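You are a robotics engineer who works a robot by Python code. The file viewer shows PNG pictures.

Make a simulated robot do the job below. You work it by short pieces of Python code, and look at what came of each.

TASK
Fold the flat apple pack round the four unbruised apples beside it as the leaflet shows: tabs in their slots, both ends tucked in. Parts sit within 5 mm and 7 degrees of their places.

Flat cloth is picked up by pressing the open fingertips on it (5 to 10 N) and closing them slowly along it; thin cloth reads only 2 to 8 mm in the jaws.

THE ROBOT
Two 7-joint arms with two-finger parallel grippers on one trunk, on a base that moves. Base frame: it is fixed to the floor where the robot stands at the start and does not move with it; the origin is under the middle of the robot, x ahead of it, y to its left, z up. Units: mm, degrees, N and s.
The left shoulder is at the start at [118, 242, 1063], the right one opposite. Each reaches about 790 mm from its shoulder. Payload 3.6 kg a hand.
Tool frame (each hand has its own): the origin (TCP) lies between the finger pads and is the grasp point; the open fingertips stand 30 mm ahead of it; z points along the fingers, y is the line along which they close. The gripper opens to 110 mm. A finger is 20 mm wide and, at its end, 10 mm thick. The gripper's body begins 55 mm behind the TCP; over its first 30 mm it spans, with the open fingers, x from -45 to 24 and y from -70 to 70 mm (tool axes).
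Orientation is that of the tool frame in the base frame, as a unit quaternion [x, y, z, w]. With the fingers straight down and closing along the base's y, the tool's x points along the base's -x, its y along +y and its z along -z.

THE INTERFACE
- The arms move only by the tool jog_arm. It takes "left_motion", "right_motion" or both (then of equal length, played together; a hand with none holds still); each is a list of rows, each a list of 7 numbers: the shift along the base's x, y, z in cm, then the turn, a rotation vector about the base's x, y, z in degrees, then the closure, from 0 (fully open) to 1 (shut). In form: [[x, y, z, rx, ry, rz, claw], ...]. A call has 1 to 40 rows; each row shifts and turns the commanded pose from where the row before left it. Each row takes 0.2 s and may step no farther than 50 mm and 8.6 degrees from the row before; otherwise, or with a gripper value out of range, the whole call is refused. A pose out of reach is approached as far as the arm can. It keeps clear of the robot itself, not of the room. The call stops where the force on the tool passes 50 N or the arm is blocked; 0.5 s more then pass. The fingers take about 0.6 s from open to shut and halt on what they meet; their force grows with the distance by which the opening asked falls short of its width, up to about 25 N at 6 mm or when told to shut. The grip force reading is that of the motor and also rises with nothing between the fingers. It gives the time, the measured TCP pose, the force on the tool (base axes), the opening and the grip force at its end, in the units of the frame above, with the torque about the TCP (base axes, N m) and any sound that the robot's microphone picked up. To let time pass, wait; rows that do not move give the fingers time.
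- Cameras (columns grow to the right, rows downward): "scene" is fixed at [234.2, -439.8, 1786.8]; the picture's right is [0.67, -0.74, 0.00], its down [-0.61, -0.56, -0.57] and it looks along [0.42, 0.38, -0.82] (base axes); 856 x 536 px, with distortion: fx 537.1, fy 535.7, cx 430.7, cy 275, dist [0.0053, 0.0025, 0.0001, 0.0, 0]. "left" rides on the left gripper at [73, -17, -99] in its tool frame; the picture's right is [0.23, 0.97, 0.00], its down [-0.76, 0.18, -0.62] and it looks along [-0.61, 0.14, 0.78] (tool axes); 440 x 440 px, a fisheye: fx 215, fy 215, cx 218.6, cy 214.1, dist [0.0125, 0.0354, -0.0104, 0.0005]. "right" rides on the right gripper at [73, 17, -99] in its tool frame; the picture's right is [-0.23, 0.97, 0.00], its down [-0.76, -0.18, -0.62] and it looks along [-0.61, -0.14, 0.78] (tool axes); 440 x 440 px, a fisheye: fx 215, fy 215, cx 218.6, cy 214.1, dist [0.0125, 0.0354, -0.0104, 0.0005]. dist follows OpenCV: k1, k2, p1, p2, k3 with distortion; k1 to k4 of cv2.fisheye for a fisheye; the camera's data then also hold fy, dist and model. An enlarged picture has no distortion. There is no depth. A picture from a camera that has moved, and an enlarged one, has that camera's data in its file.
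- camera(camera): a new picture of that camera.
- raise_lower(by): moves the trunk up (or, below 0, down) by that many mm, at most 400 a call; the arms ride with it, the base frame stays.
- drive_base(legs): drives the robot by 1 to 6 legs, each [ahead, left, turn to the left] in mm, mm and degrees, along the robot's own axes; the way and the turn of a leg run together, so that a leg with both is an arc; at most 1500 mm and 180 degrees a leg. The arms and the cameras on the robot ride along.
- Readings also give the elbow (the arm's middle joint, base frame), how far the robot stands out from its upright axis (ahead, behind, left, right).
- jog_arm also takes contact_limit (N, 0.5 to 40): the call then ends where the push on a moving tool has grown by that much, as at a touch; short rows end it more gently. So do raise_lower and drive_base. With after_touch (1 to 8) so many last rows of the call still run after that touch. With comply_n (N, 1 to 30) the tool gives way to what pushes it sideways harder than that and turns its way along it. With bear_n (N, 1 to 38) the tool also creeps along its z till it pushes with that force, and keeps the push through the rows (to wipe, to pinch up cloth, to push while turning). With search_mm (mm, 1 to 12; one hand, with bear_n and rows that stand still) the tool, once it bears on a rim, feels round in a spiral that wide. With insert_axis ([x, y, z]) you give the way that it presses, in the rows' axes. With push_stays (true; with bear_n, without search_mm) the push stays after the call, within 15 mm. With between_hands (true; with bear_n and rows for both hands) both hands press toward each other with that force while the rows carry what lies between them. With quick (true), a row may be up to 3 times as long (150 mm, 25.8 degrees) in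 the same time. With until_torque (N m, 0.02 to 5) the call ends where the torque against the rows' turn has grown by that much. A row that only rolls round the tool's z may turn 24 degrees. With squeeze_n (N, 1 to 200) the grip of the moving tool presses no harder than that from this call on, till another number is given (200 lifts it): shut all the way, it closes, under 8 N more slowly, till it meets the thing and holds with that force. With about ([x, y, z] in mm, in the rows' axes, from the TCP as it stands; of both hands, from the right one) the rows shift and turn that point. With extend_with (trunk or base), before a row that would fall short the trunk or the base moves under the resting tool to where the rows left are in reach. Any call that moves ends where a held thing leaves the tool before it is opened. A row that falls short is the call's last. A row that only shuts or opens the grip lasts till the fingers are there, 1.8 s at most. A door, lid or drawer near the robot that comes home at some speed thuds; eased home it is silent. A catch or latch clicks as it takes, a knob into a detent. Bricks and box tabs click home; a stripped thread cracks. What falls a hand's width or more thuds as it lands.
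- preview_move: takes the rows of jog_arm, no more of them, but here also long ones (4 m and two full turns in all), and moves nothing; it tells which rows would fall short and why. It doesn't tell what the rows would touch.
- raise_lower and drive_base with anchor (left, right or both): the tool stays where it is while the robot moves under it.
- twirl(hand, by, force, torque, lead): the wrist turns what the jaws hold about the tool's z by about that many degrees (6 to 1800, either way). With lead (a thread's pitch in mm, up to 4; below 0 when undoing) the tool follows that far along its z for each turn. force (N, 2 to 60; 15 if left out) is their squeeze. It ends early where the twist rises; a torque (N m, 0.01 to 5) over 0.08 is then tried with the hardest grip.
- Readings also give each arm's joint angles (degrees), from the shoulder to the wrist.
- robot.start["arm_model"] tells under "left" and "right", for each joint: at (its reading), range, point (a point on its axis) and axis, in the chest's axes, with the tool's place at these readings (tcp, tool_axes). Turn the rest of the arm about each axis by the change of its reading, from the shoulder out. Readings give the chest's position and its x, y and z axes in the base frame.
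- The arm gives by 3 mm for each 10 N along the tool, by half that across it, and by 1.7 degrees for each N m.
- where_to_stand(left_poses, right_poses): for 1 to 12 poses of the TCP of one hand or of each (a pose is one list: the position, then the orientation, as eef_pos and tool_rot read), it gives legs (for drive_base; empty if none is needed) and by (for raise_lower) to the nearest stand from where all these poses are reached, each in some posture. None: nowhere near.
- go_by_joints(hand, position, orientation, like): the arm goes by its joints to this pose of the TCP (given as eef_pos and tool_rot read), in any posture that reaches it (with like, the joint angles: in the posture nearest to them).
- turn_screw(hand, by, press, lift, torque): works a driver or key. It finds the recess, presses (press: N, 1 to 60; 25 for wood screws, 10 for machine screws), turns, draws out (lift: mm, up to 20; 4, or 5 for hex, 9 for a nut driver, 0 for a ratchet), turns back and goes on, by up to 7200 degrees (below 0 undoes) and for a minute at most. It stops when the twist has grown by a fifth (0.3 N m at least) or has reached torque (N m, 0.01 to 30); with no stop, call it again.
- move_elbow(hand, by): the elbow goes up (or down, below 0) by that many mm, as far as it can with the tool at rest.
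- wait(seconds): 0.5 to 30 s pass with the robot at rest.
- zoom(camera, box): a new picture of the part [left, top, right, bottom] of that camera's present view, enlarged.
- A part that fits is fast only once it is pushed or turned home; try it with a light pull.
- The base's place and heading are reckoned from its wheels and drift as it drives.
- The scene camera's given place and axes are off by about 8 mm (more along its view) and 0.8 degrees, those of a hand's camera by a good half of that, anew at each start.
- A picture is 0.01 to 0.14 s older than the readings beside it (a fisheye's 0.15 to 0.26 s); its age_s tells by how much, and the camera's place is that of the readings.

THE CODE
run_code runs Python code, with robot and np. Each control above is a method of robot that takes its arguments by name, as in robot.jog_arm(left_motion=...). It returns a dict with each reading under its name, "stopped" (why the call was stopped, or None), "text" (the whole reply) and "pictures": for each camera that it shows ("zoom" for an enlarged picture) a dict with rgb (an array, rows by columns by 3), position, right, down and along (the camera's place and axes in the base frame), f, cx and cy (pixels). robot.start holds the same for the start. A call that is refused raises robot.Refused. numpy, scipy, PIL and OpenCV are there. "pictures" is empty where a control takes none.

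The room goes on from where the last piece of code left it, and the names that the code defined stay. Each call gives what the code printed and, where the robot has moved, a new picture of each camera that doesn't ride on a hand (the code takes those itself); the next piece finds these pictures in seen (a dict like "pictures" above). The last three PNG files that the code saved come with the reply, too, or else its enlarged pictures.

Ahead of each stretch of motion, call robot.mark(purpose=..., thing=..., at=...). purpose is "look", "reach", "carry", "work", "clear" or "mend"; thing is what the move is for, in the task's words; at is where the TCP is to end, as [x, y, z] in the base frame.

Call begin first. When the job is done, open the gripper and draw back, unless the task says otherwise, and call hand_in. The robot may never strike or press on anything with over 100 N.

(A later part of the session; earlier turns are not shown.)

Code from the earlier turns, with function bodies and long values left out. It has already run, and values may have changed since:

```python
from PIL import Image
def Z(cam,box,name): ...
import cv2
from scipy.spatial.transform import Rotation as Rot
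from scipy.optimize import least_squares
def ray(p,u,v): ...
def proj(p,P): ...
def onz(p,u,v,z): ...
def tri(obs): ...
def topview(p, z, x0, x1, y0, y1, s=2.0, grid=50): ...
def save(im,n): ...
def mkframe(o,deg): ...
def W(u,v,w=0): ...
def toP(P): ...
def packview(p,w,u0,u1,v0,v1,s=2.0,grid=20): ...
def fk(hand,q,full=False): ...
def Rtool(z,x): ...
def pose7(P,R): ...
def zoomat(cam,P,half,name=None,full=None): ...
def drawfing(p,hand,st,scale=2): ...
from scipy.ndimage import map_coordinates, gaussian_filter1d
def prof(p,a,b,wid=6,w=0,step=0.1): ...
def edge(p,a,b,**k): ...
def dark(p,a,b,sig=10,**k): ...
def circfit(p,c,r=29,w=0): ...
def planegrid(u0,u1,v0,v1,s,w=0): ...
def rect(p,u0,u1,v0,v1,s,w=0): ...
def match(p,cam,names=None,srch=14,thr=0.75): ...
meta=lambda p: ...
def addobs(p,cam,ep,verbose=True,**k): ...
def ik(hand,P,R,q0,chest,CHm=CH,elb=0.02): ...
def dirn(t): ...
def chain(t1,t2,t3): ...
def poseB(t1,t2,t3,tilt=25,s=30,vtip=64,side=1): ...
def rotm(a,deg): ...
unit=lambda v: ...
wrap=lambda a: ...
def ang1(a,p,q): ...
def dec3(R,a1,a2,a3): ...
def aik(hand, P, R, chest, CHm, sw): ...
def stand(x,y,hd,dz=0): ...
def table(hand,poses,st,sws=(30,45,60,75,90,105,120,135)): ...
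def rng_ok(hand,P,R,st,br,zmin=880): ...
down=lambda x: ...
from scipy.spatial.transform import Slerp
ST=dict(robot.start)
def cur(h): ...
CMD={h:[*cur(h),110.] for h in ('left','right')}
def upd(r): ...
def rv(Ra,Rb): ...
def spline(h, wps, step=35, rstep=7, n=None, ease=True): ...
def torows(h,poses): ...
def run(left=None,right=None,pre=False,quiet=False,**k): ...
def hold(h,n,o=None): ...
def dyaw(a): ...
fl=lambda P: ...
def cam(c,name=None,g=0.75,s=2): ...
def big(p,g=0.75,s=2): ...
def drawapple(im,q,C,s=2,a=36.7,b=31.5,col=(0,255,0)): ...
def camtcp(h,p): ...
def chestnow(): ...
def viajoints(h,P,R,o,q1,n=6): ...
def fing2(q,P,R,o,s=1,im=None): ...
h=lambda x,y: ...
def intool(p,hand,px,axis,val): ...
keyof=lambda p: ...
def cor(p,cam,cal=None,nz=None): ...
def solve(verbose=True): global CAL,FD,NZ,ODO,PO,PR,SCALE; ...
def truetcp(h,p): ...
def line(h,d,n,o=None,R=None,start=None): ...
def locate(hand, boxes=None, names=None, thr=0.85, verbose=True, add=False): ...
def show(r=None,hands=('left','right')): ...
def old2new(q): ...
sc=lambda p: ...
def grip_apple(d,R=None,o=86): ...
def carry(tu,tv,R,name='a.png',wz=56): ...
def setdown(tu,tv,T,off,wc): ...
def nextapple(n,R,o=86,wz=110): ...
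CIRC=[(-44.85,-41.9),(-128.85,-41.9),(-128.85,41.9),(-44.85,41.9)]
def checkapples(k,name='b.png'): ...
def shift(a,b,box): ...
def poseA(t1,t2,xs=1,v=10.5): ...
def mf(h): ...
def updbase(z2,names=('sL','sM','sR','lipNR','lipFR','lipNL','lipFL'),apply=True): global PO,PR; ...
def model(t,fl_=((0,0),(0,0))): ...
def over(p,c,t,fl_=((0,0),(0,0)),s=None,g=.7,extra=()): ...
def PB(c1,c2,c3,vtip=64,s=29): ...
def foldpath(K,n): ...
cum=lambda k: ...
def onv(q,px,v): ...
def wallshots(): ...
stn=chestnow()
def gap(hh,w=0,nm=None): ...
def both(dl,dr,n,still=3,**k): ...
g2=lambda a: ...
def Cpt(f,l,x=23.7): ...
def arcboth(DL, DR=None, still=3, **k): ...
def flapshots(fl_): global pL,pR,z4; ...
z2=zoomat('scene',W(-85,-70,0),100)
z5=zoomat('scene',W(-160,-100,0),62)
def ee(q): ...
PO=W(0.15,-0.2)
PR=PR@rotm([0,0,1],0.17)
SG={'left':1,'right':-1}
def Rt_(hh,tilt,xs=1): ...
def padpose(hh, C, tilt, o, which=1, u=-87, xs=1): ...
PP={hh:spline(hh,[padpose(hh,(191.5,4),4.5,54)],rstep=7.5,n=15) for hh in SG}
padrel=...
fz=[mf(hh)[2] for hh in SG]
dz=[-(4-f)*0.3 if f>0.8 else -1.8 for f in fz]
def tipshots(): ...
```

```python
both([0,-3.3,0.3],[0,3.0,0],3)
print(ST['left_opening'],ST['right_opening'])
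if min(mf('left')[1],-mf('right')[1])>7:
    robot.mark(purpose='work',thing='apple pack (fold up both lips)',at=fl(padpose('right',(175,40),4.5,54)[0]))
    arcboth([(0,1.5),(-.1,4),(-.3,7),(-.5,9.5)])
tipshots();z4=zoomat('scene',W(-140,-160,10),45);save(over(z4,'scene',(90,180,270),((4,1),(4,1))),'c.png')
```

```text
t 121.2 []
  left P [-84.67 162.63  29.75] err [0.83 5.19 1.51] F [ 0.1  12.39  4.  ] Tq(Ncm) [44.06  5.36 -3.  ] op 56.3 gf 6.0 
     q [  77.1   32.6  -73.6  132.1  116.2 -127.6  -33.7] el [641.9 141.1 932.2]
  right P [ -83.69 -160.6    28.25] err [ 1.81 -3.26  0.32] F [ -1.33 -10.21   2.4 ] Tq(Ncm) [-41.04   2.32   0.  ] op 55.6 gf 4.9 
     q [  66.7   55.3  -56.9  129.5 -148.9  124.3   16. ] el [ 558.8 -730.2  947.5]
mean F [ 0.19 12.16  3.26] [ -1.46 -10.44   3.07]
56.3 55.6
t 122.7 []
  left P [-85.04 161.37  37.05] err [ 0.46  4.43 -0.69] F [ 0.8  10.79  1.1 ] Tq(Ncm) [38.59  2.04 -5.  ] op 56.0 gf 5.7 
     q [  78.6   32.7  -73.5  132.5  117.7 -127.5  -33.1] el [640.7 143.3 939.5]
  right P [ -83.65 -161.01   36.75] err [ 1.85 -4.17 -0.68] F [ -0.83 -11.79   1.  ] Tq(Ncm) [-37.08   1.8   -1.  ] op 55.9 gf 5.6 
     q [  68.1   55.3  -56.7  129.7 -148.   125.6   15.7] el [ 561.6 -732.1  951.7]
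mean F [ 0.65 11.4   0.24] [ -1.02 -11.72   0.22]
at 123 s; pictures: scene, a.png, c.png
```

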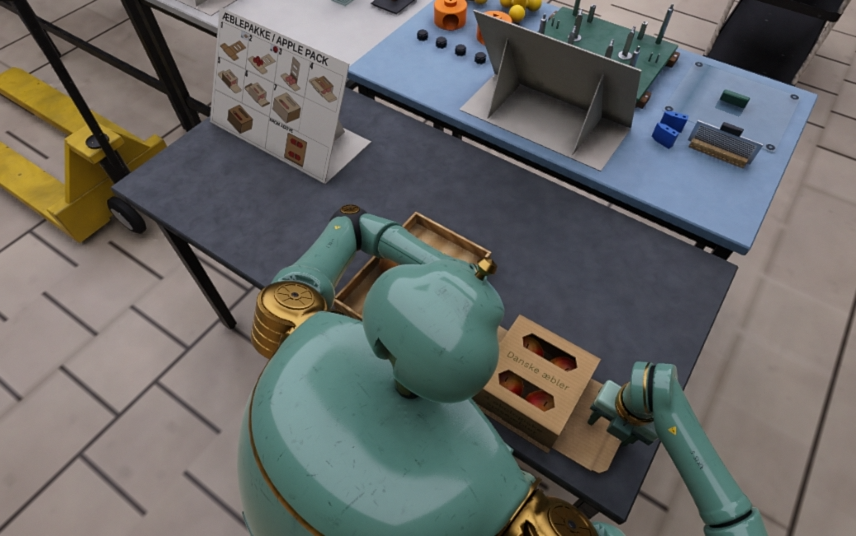

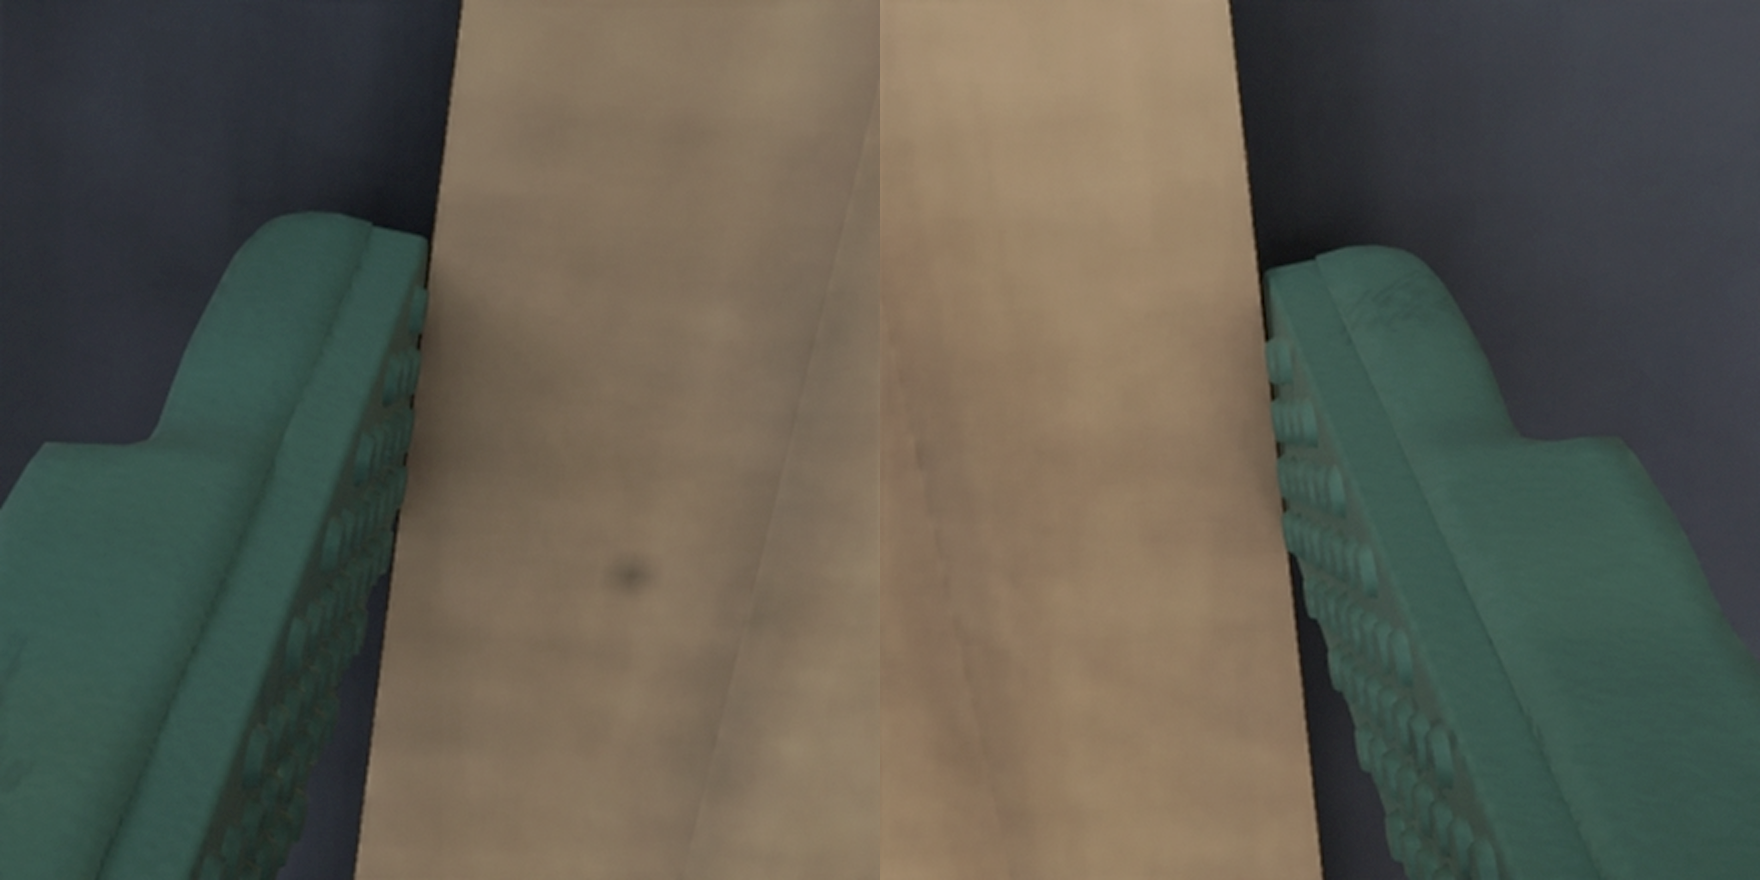

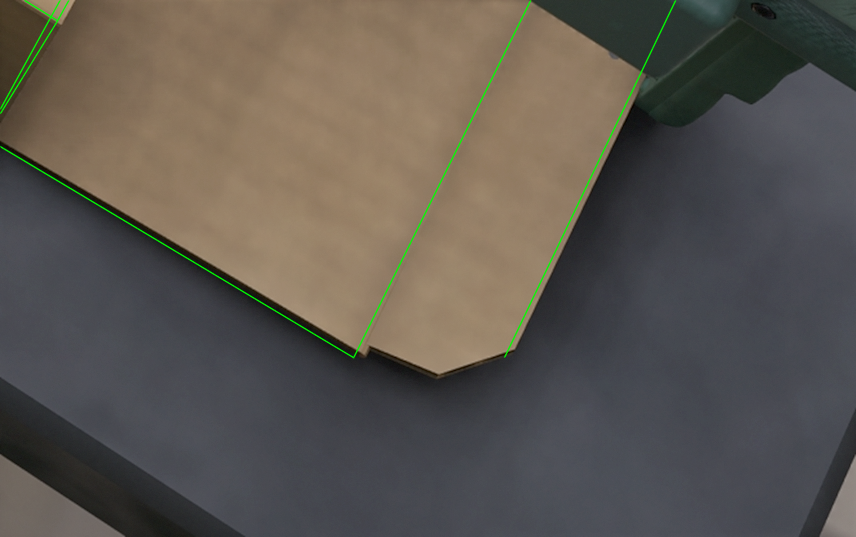

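```python
def arcpose(hh,f,tilt,dl,o=54): return padpose(hh,Cpt(f,2.5)+np.array([0,.4])-dl*g2(f-7),tilt,o,u=-85.5)
print([toP(arcpose(hh,4.1,4.5,5.6)[0])-toP(CMD[hh][0]) for hh in SG])
fs=[5.5,8,11,14.5,18,21,23];fs2=[25,28,31.5,35,38.5,41.5,43]
mk=lambda hh,F:[arcpose(hh,f,4.5+(f-4.1)*30.5/38.9,np.interp(f,[4,20,43],[5.6,4.6,4.2])) for f in F]
if run(**{hh:mk(hh,fs+fs2) for hh in SG},pre=True).startswith('every'):
    run(**{hh:mk(hh,fs) for hh in SG})
    F=[abs((PR.T@np.array(ST[hh+'_ft_force']))[1]) for hh in SG]
    if min(F)>4 and max(F)<16: run(**{hh:mk(hh,fs2+[43]*3) for hh in SG});print(mf('left'),mf('right'));f=43
    else: f=23
    flapshots(((f,2.5),(f,2.5)))
```

```text
[array([-0.  ,  0.37,  0.25]), array([ 0.  , -0.47,  0.57])]
14 rows: every row is in reach
t 124.6 []
  left P [-85.23 160.69  75.55] err [0.27 0.79 1.49] F [-0.72  0.7  -0.9 ] Tq(Ncm) [ 4.96 -0.65 -1.  ] op 53.6 gf 0.1 
     q [  69.4   38.5  -57.2  138.7  114.  -118.6  -44.3] el [609.9 169.6 920.1]
  right P [ -84.4  -159.8    72.75] err [ 1.1   0.09 -1.31] F [-0.24 -0.27  0.2 ] Tq(Ncm) [-2.11 -0.73 -2.  ] op 53.6 gf 0.0 
     q [  58.3   58.6  -38.5  128.1 -130.8  117.7   12.6] el [ 529.3 -742.6  945. ]
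at 125 s; pictures: scene, a.png, b.png, c.png
```

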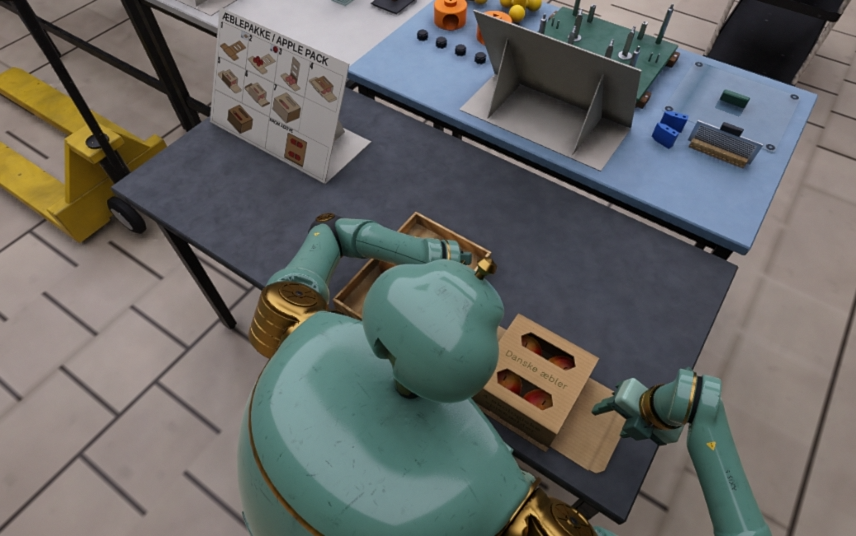

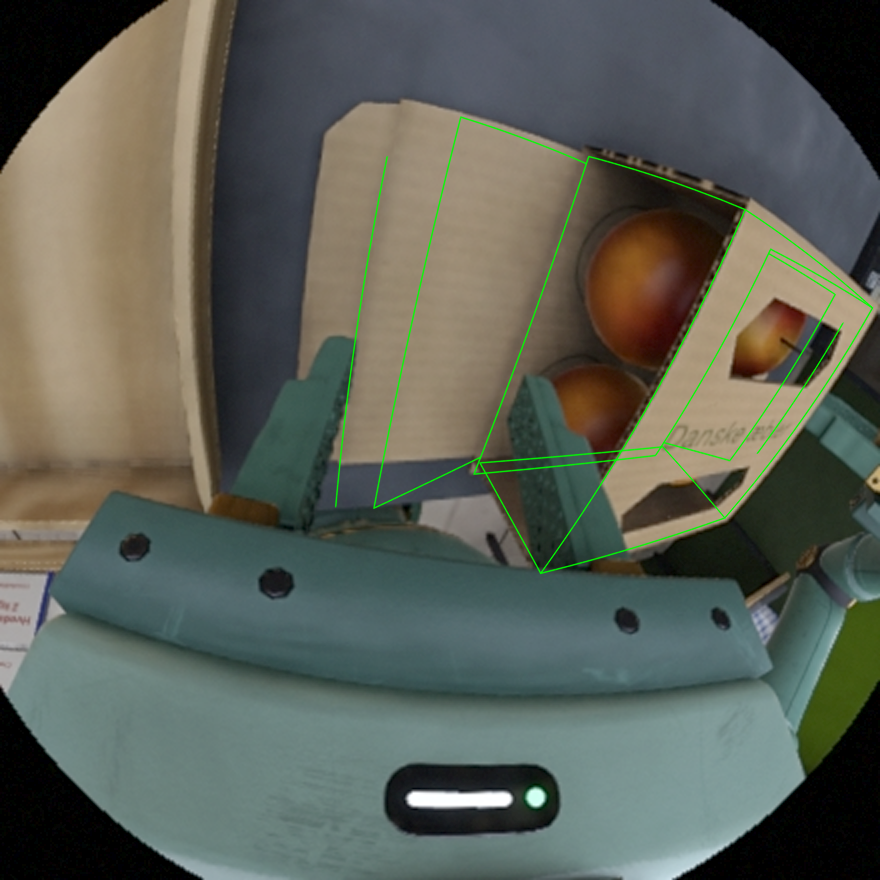

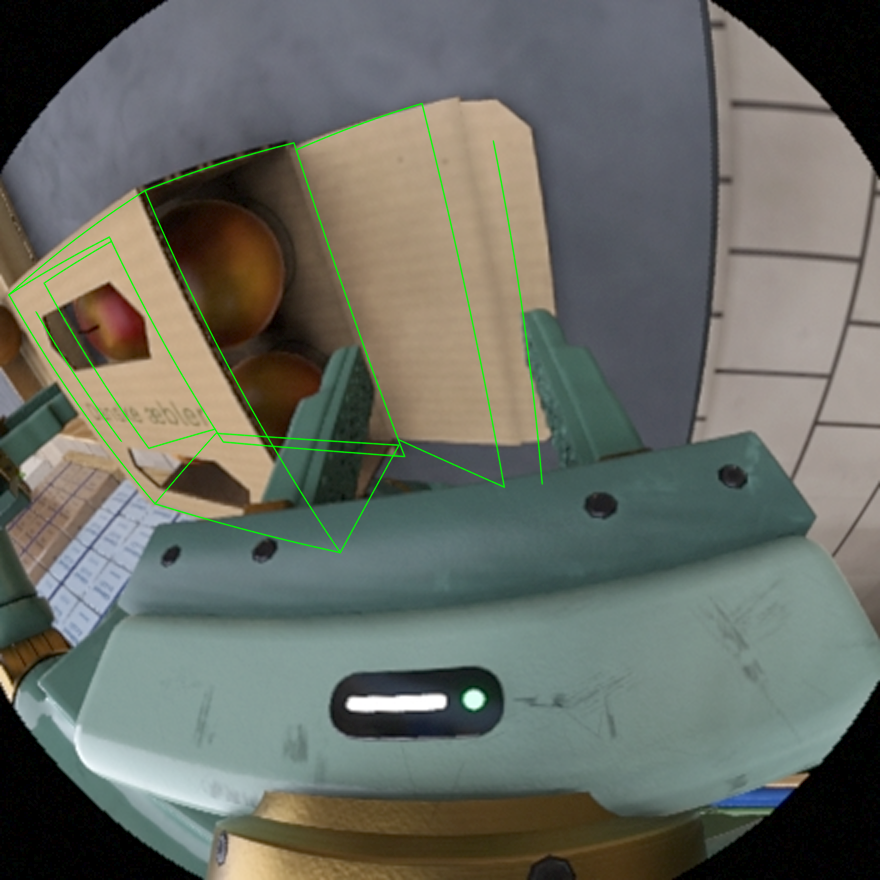

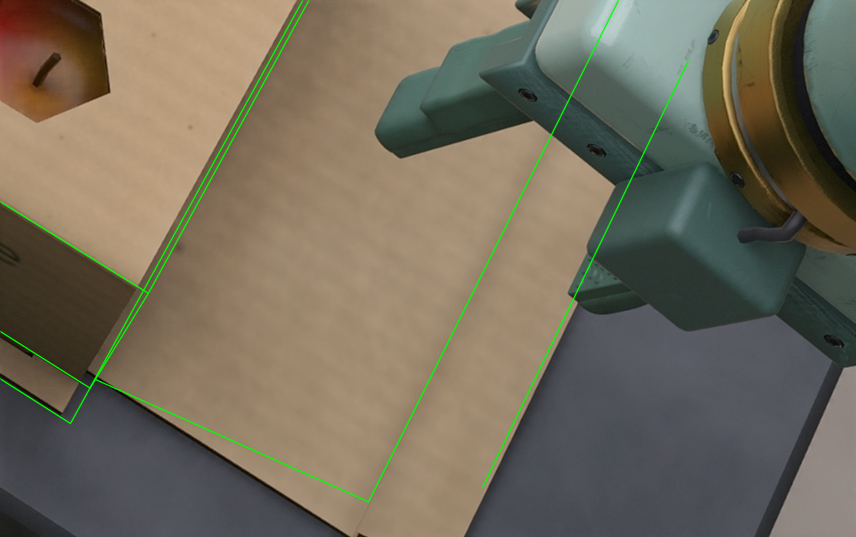

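```python
import os,glob,time
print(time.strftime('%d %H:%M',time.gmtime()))
fs_=sorted(glob.glob('*_zoom.png'));print(fs_[-8:],[Image.open(f).size for f in fs_[-8:]])
zL=robot.zoom(camera='left',box=[140,150,220,230])['pictures']['zoom'];zR=robot.zoom(camera='right',box=[225,135,305,215])['pictures']['zoom']
sq=[f for f in fs_ if Image.open(f).size==(440,440)][-4:]
for hh,z,fa,fb,sy in (('left',zL,sq[0],sq[2],-1),('right',zR,sq[1],sq[3],1)):
    q=cor(z,hh);T=camtcp(hh,z);R=cur(hh)[1]
    hp=lambda f:(lambda a:cv2.GaussianBlur(a,(0,0),2)-cv2.GaussianBlur(a,(0,0),6))(np.log(np.array(Image.open(f).convert('RGB')).astype(np.float32).sum(2)+5))
    A,B=hp(fa),hp(fb);X,S=np.meshgrid(np.arange(-18,24,.25),np.arange(2.5,20,.25))
    def smp(I,x):
        uv=proj(q,T+np.stack([X+x[0],sy*(27-S+x[1]),27.5+x[2]+S*np.tan(np.radians(4.3+x[3]))],-1)@R.T);return map_coordinates(I,[uv[...,1],uv[...,0]],order=1,mode='nearest').ravel()
    a=smp(A,np.zeros(4));f=least_squares(lambda x:np.r_[(smp(B,x)-a)*1000,(x[3]-5)*20],[0,.5,0,5],diff_step=None,x_scale=1,method='trf');print(hh,f.x,np.corrcoef(a,smp(B,f.x))[0,1])
z5=zoomat('scene',W(-160,-100,0),62);ee(sc(z5));print([edge(sc(z5),(-178,-78),(-178,-92),wid=4),edge(sc(z5),(-148,-178),(-148,-194),wid=4)])
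z2=zoomat('scene',W(-85,-70,0),100);save(over(z2,'scene',(90,180,270)),'c.png')
```

```text
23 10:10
[] []
Traceback (most recent call last):
  File "code67", line 6, in <module>
    for hh,z,fa,fb,sy in (('left',zL,sq[0],sq[2],-1),('right',zR,sq[1],sq[3],1)):
                                     ~~^^^
IndexError: list index out of range
at 125 s; pictures: 286_zoom.png, 287_zoom.png
```

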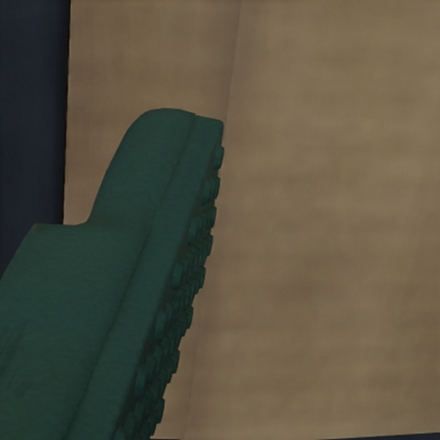

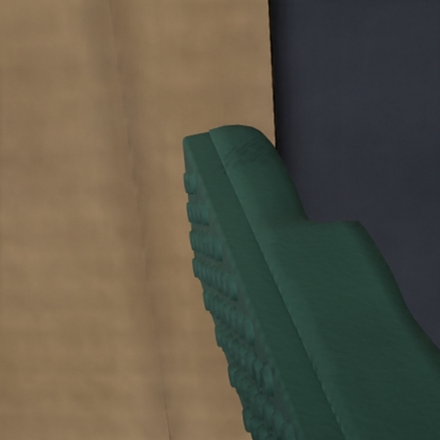

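```python
def packpose(apply=True):
    global PO,PR
    z5=zoomat('scene',W(-130,-70,20),80);q=sc(z5);vs=np.array([-5,-20,-40,-60,-78]);e=np.array([edge(q,(-192,v),(-178.5,v),wid=10)[0] for v in vs])+184.25
    k=np.polyfit(vs,e,1);yaw=-np.degrees(k[0]);dv=edge(q,(-180+e[-1],-76),(-180+e[-1],-97),wid=4)[1]+86.7+np.radians(yaw)*180
    print('pack shift',round(k[1],2),round(dv,2),round(yaw,2),e)
    if apply: PO=W(k[1],dv);PR=PR@rotm([0,0,1],yaw)
packpose();z5=zoomat('scene',W(-160,-100,0),62);ee(sc(z5))
z2=zoomat('scene',W(-85,-70,0),100);im=over(z2,'scene',(90,180,270))
for c in CIRC: cv2.circle(im,tuple(int(round(t)) for t in proj(sc(z2),W(*c,54))),3,(0,255,255),1)
save(im,'c.png')
for hh,nm in (('left','a.png'),('right','b.png')):
    p,T,R=locate(hh,names=('lipNL','lipFL') if hh=='left' else ('lipNR','lipFR'),thr=.8);im=over(p,hh,(90,180,270))
    for c in CIRC:
        if c[1]*SG[hh]>0: drawapple(im,cor(p,hh),W(*c,29),a=37,b=34,col=(0,255,255))
    save(im,nm)
```

```text
pack shift 0.87 2.53 -0.31 [0.85 0.75 0.65 0.55 0.45]
 base [-184.2 -184.2 -184.1 -184.1] flap [-170.2 -170.1 -170.1 -170.1] lip [-167.5 -166.4]
left 1 marks rms 0.01 d [-1.26 -2.1   0.18 -0.03  0.02 -0.  ] TCP [-89.15 156.    75.39] -cmd [-1.94 -0.89  1.33] -read [-2.2  -1.68 -0.16]
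right 1 marks rms 0.01 d [-1.75 -0.66 -0.13 -0.01  0.03  0.01] TCP [ -86.55 -164.59   72.98] -cmd [-1.06 -1.7  -1.08] -read [-2.16 -1.8   0.22]
at 125 s; pictures: c.png, a.png, b.png
```

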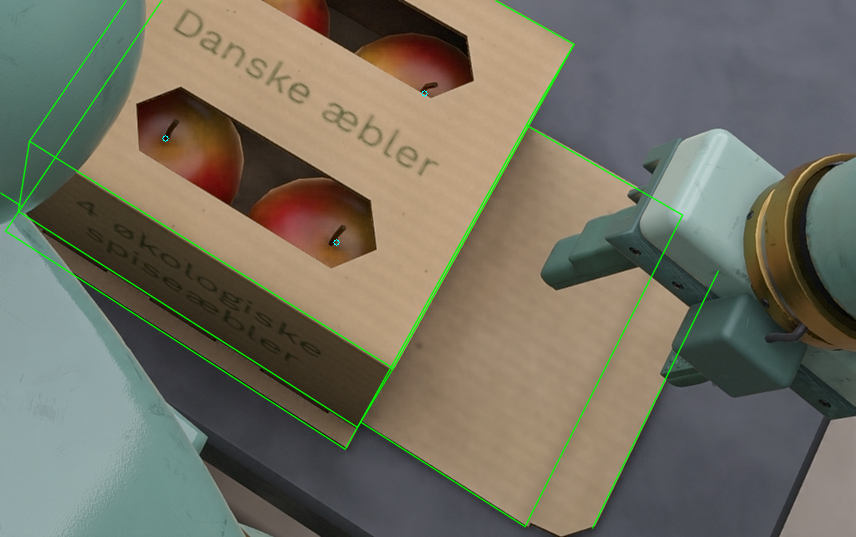

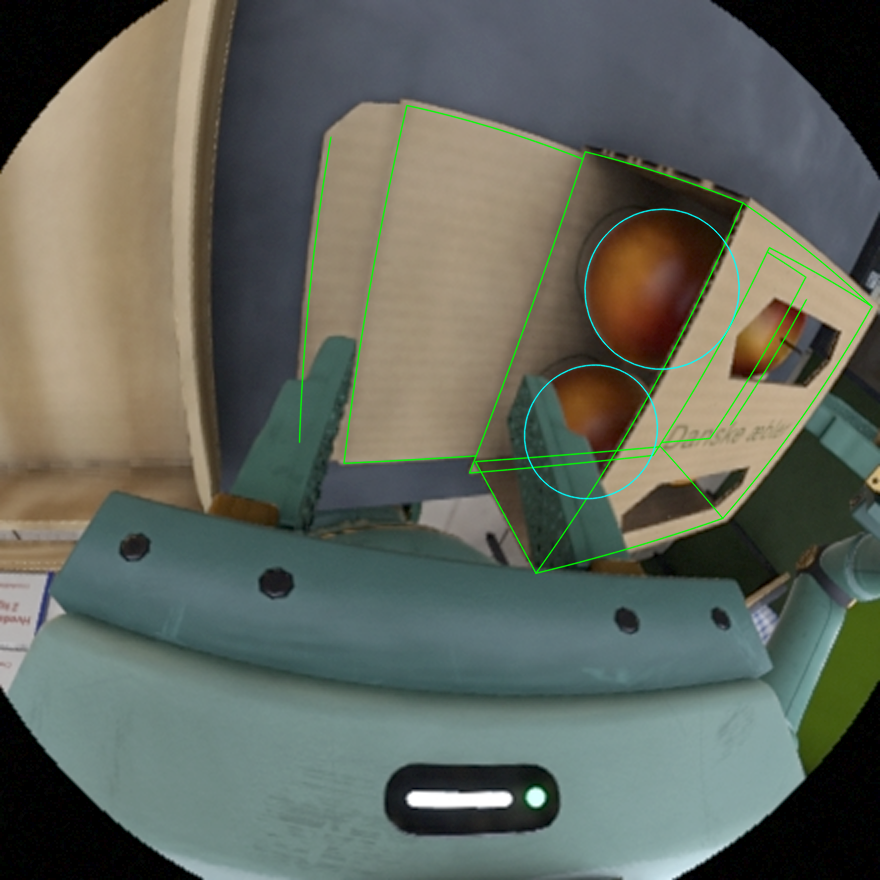

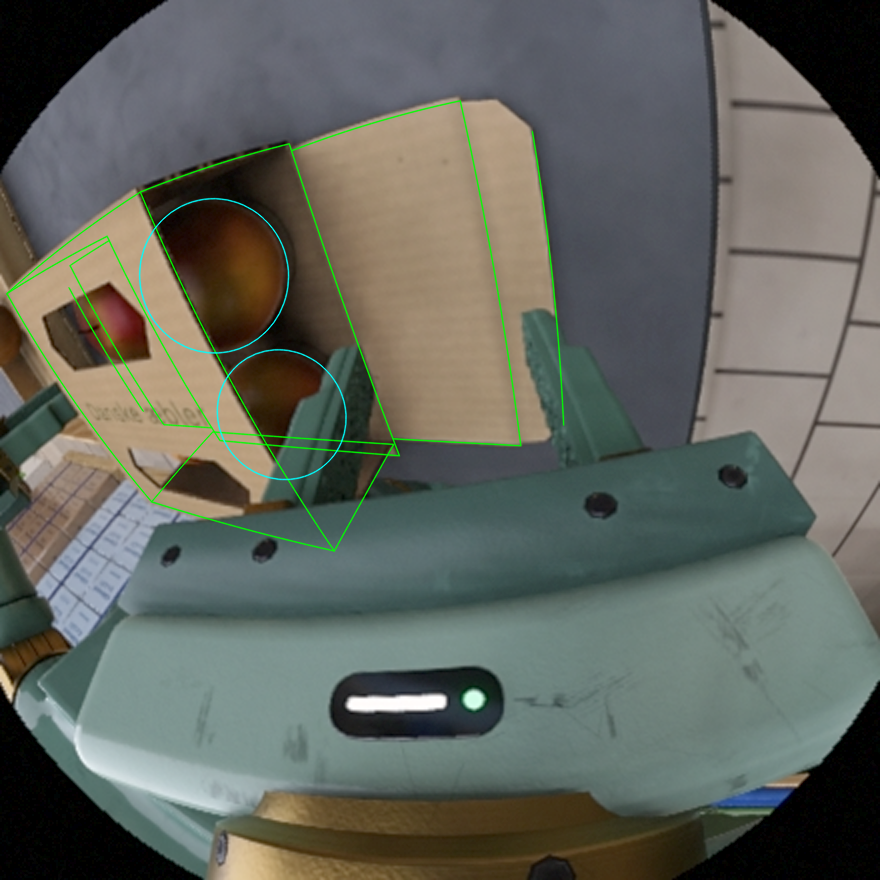

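```python
RV=down([0,1,0])
CMD['left'][0]=CMD['left'][0]+PR@np.array([-2,-0.7,0.7]);CMD['right'][0]=CMD['right'][0]+PR@np.array([-1.3,-0.7,-1.5])
Sl=Slerp([0,1],Rot.from_matrix([CMD['left'][1],RV]))
pl=spline('left',[(W(-87,145,128),Sl(.3).as_matrix(),60),(W(-87,60,142),Sl(.7).as_matrix(),70),(W(-86.85,0,122),RV,74)],rstep=7.5)
pr=spline('right',[padpose('right',(196,22),40,40)],n=len(pl))
if run(left=pl,right=pr,pre=True).startswith('every'):
    robot.mark(purpose='mend',thing='apple pack (handle, to get under the right lip)',at=fl(W(-86.85,0,94)))
    run(left=pl,right=pr);flapshots(((0,0),(0,0)));print(toP(camtcp('left',pL)),PR.T@rv(RV,cur('left')[1]))
    q=cor(pL,'left');print([edge(q,(u-8,v),(u+8,v),w=80.35) for u in (-58.7,-115) for v in (40,25)],[edge(q,(u,78),(u,95),w=80.35) for u in (-130,-87,-45)])
```

```text
15 rows: every row is in reach
t 128.1 []
  left P [-83.93   1.71 123.25] err [2.92 1.71 1.25] F [-0.42 -0.15 -0.1 ] Tq(Ncm) [-0.37 -2.98  2.  ] op 73.7 gf 0.1 
     q [ 112.1    2.2  -89.1  103.7  131.4 -109.4   54. ] el [ 700.1  -21.3 1099.3]
  right P [ -84.38 -199.88   58.95] err [2.62 0.08 1.11] F [ 0.36 -0.35  0.  ] Tq(Ncm) [-0.25 -1.98 -1.  ] op 42.0 gf 0.0 
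     q [  35.2   65.1  -19.3  118.5 -106.1   99.7   -1.3] el [ 464.4 -768.1  938.7]
[-84.91   1.44 122.53] [ 0.39 -0.27  0.11]
[array([-59.5,  40. ]), array([-59.5,  25. ]), array([-116.,   40.]), array([-116.,   25.])] [array([-130. ,   87.3]), array([-87. ,  87.6]), array([-45. ,  87.8])]
at 128 s; pictures: scene, a.png, b.png, c.png
```

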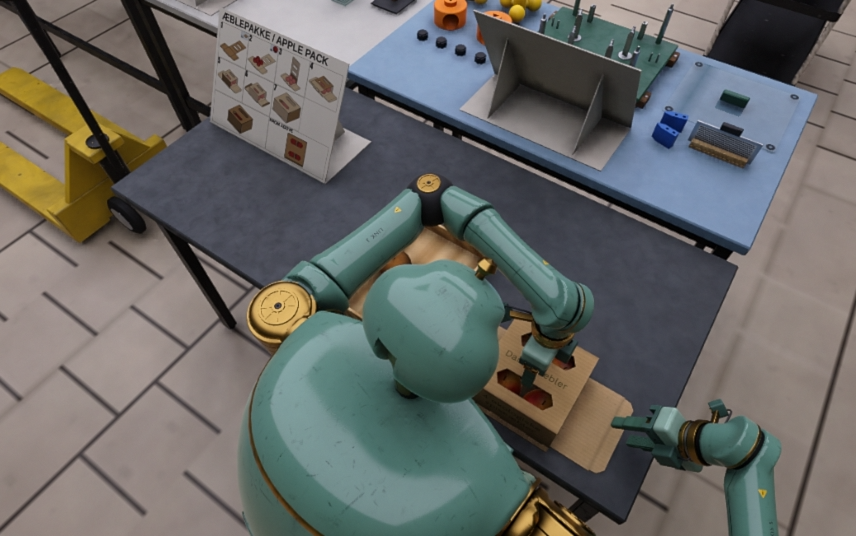

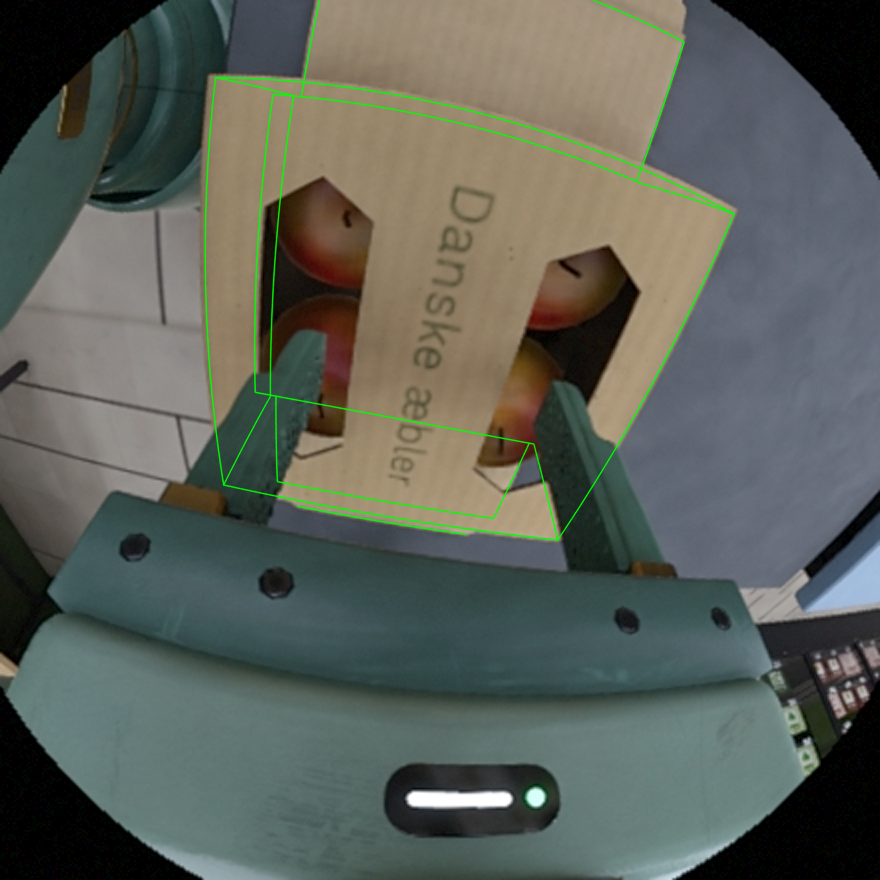

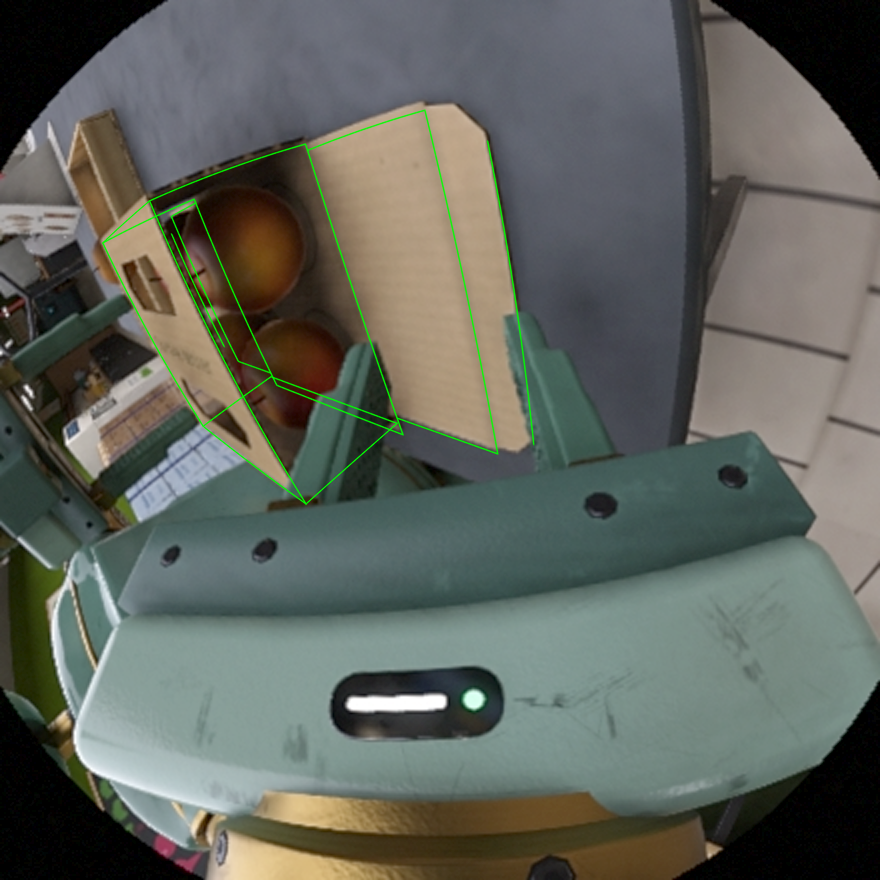

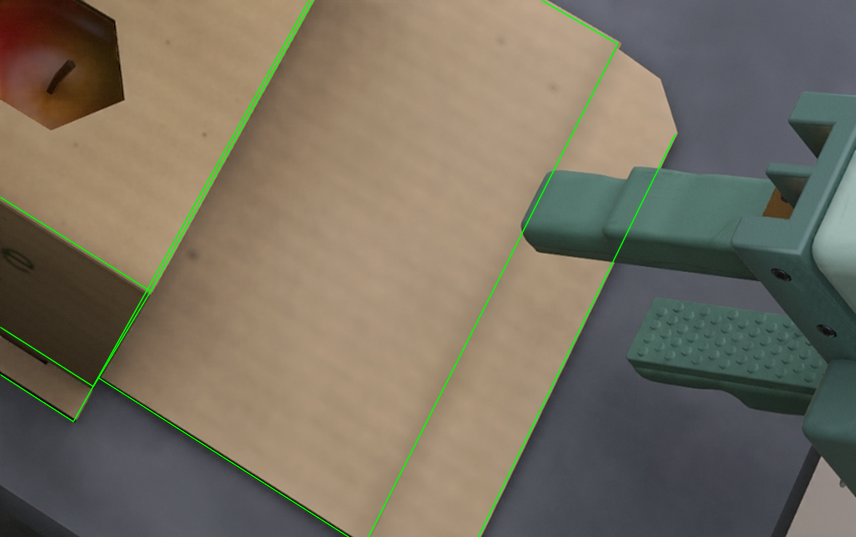

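```python
RVl=rotm(PR@unit([-.39,.27,0]),0.35)@RV
a=line('left',[-2.8,-0.3,-14],2,R=RVl);run(left=a+line('left',[0,0,-14],2,o=68,start=a[-1]))
assert abs(ST['left_ft_force'][2])<2.5
run(left=hold('left',1,60)+hold('left',3,0),squeeze_n=19)
assert 50<ST['left_opening']<58
P0=CMD['left'][0].copy();run(left=[(P0+[0,0,d],RVl,0) for d in (1.5,4,8,13,18,21,22.5,22.5,22.5)]);print(mf('left'))
PO=PO+[0,0,20];flapshots(((0,0),(0,0)));p,T,R=locate('right',names=('lipFR',),thr=.8);PO=PO-[0,0,20]
```

```text
t 129.2 []
  left P [-87.02   2.    93.95] err [ 2.63  2.3  -0.05] F [ 0.07 -0.21  0.1 ] Tq(Ncm) [0.5  3.97 1.  ] op 68.1 gf 0.0 
     q [ 108.3    2.1  -91.   104.4  126.5 -107.3   53.5] el [ 704.2  -25.1 1072.7]
t 130.6 []
  left P [-87.12   2.01  94.25] err [2.53 2.31 0.25] F [2.49 0.6  1.2 ] Tq(Ncm) [-2.36 -2.73 -2.  ] op 55.1 gf 17.3 
     q [ 108.4    2.1  -91.   104.4  126.6 -107.3   53.6] el [ 704.2  -25.1 1072.7]
t 132.5 []
  left P [-86.92   1.99 115.55] err [ 2.73  2.29 -0.95] F [ 0.12 -0.62 -6.8 ] Tq(Ncm) [ 2.11  0.74 -2.  ] op 54.9 gf 17.2 
     q [ 111.5    2.3  -89.7  104.2  130.4 -108.1   53.5] el [ 703.8  -23.  1092.7]
[-0.19  0.44 -6.8 ]
right 1 marks rms 0.01 d [-0.28 -1.34 -1.15 -0.03  0.    0.  ] TCP [ -86.33 -201.2    37.1 ] -cmd [ 0.67 -1.24 -0.74] -read [-3.57  0.19 -1.85]
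at 133 s; pictures: scene, a.png, b.png, c.png
```

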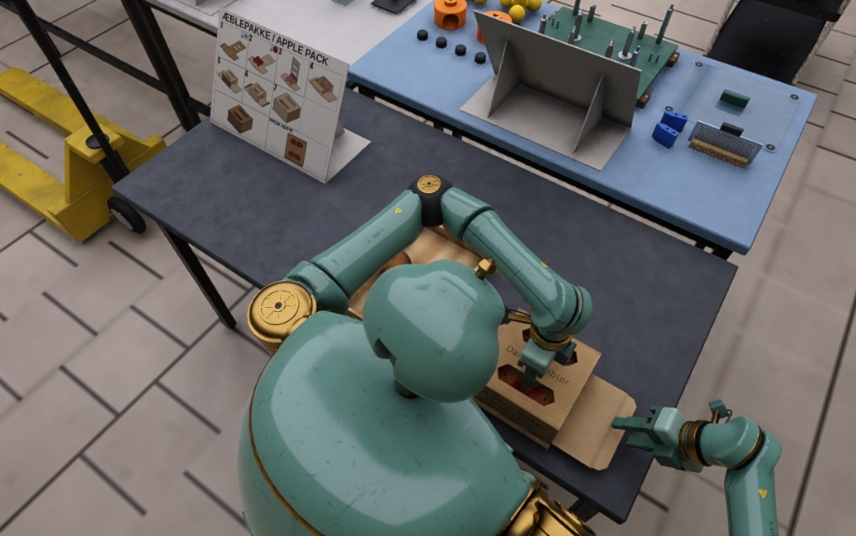

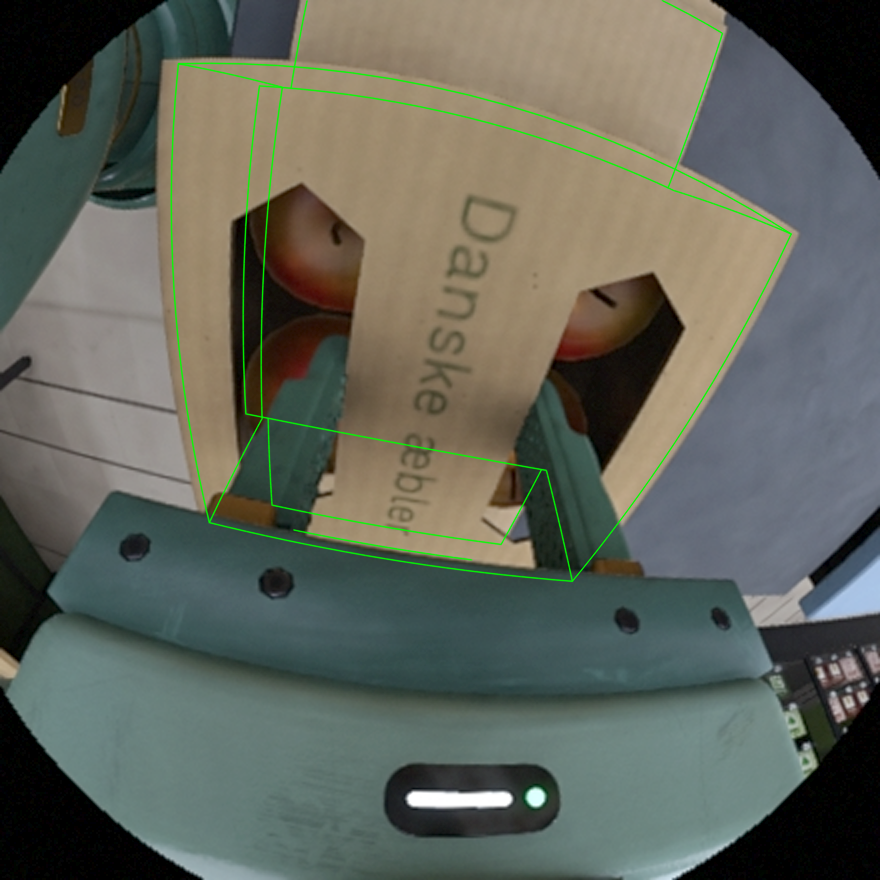

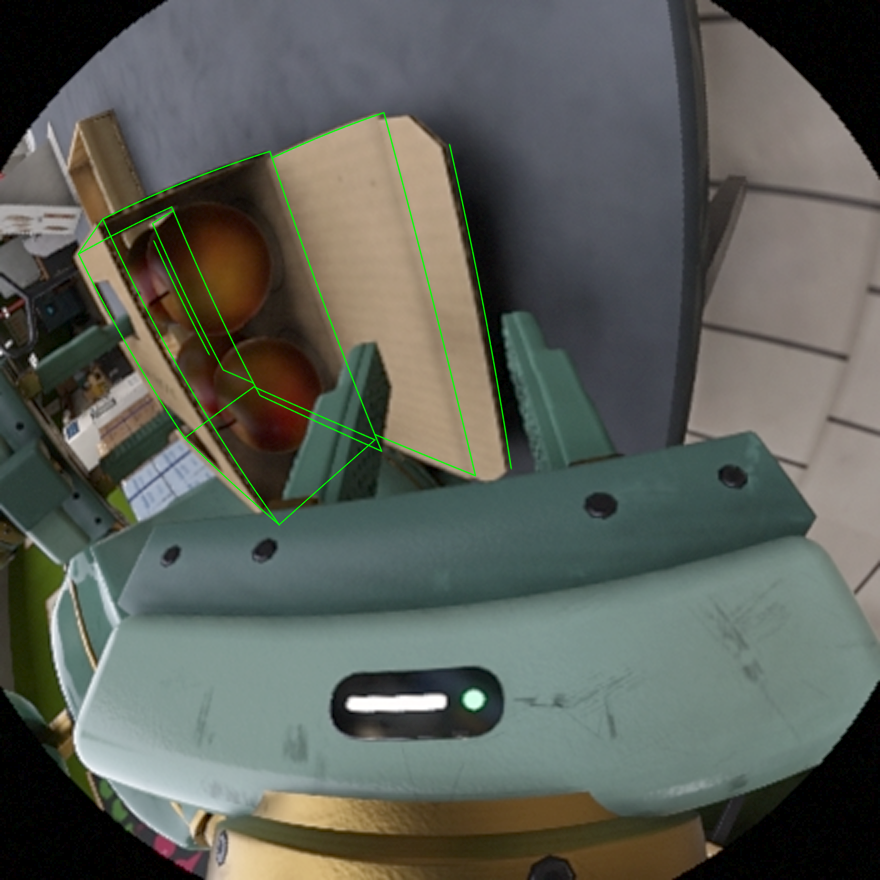

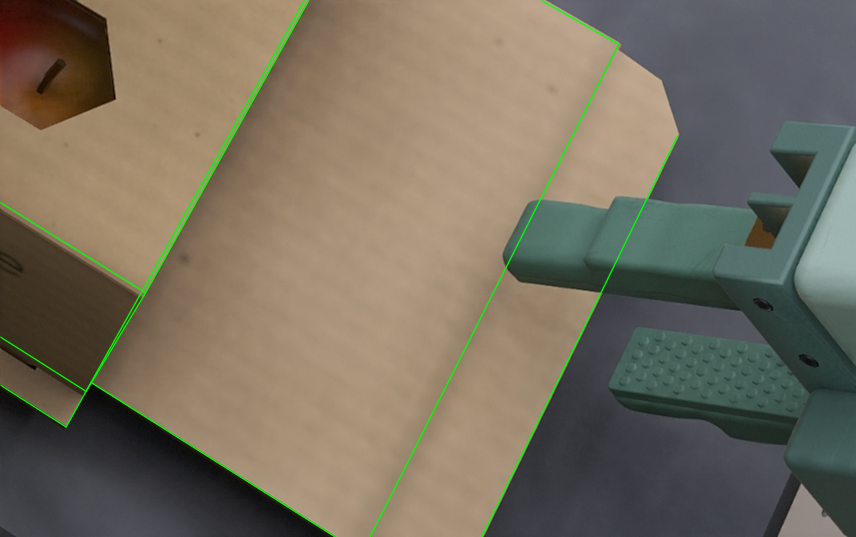

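```python
def ramp(hh,f,e,o,dep=17,l=2.5): return padpose(hh,Cpt(f,l)-dep*g2(e),90-e,o)
robot.mark(purpose='reach',thing='apple pack (right lip)',at=fl(padpose('right',(178,6.5),40,42)[0]))
run(right=[padpose('right',c,40,42) for c in ((193,17),(186,10),(180,7),(178,6.5))])
assert np.linalg.norm(ST['right_ft_force'])<4
robot.mark(purpose='work',thing='apple pack (raise the right flap)',at=fl(ramp('right',36,50,18)[0]))
pl=[(P0+[0,0,d],RVl,0) for d in (20,15,10,5.5,2.5,0.8,0,0)]
pr=[padpose('right',(178-3.4*i/5,6.5),40,42) for i in range(1,6)]+[ramp('right',f,50,o) for f,o in ((13.5,42),(16,38),(20,34),(24.5,30),(29,26),(33,22),(35.5,18),(36,18),(36,18),(36,18))]
run(left=pl,right=pr);print(mf('left'),mf('right'))
packpose();flapshots(((0,0),(36,2.5)))
```

```text
t 133.6 []
  right P [ -84.6  -179.8    45.25] err [2.4  1.4  2.27] F [ 0.24 -0.53 -0.2 ] Tq(Ncm) [2.48 3.72 1.  ] op 42.1 gf 0.0 
     q [  35.2   62.3  -21.7  119.8 -109.1   97.9    1.6] el [ 469.7 -760.   925.6]
t 136.7 []
  left P [-86.47   0.72  93.65] err [ 3.18  1.02 -0.35] F [-1.07  1.14 -3.2 ] Tq(Ncm) [ 1.11 16.99 -3.  ] op 54.8 gf 17.2 
     q [ 107.7    2.4  -90.1  104.6  126.6 -108.3   53.8] el [ 702.7  -19.1 1071.3]
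  right P [ -84.02 -169.49   74.45] err [2.98 0.58 1.01] F [ 0.66 -1.19 -1.5 ] Tq(Ncm) [-0.37 -2.98  2.  ] op 18.7 gf 0.8 
     q [  40.1   61.9  -21.9  122.2 -108.6  101.3    5.5] el [ 481.4 -758.5  927.7]
[-0.49  0.36 -2.63] [ 0.29 -0.89 -1.12]
pack shift -1.53 0.41 -0.06 [-1.55 -1.55 -1.55 -1.55 -1.65]
at 137 s; pictures: scene, a.png, b.png, c.png
```

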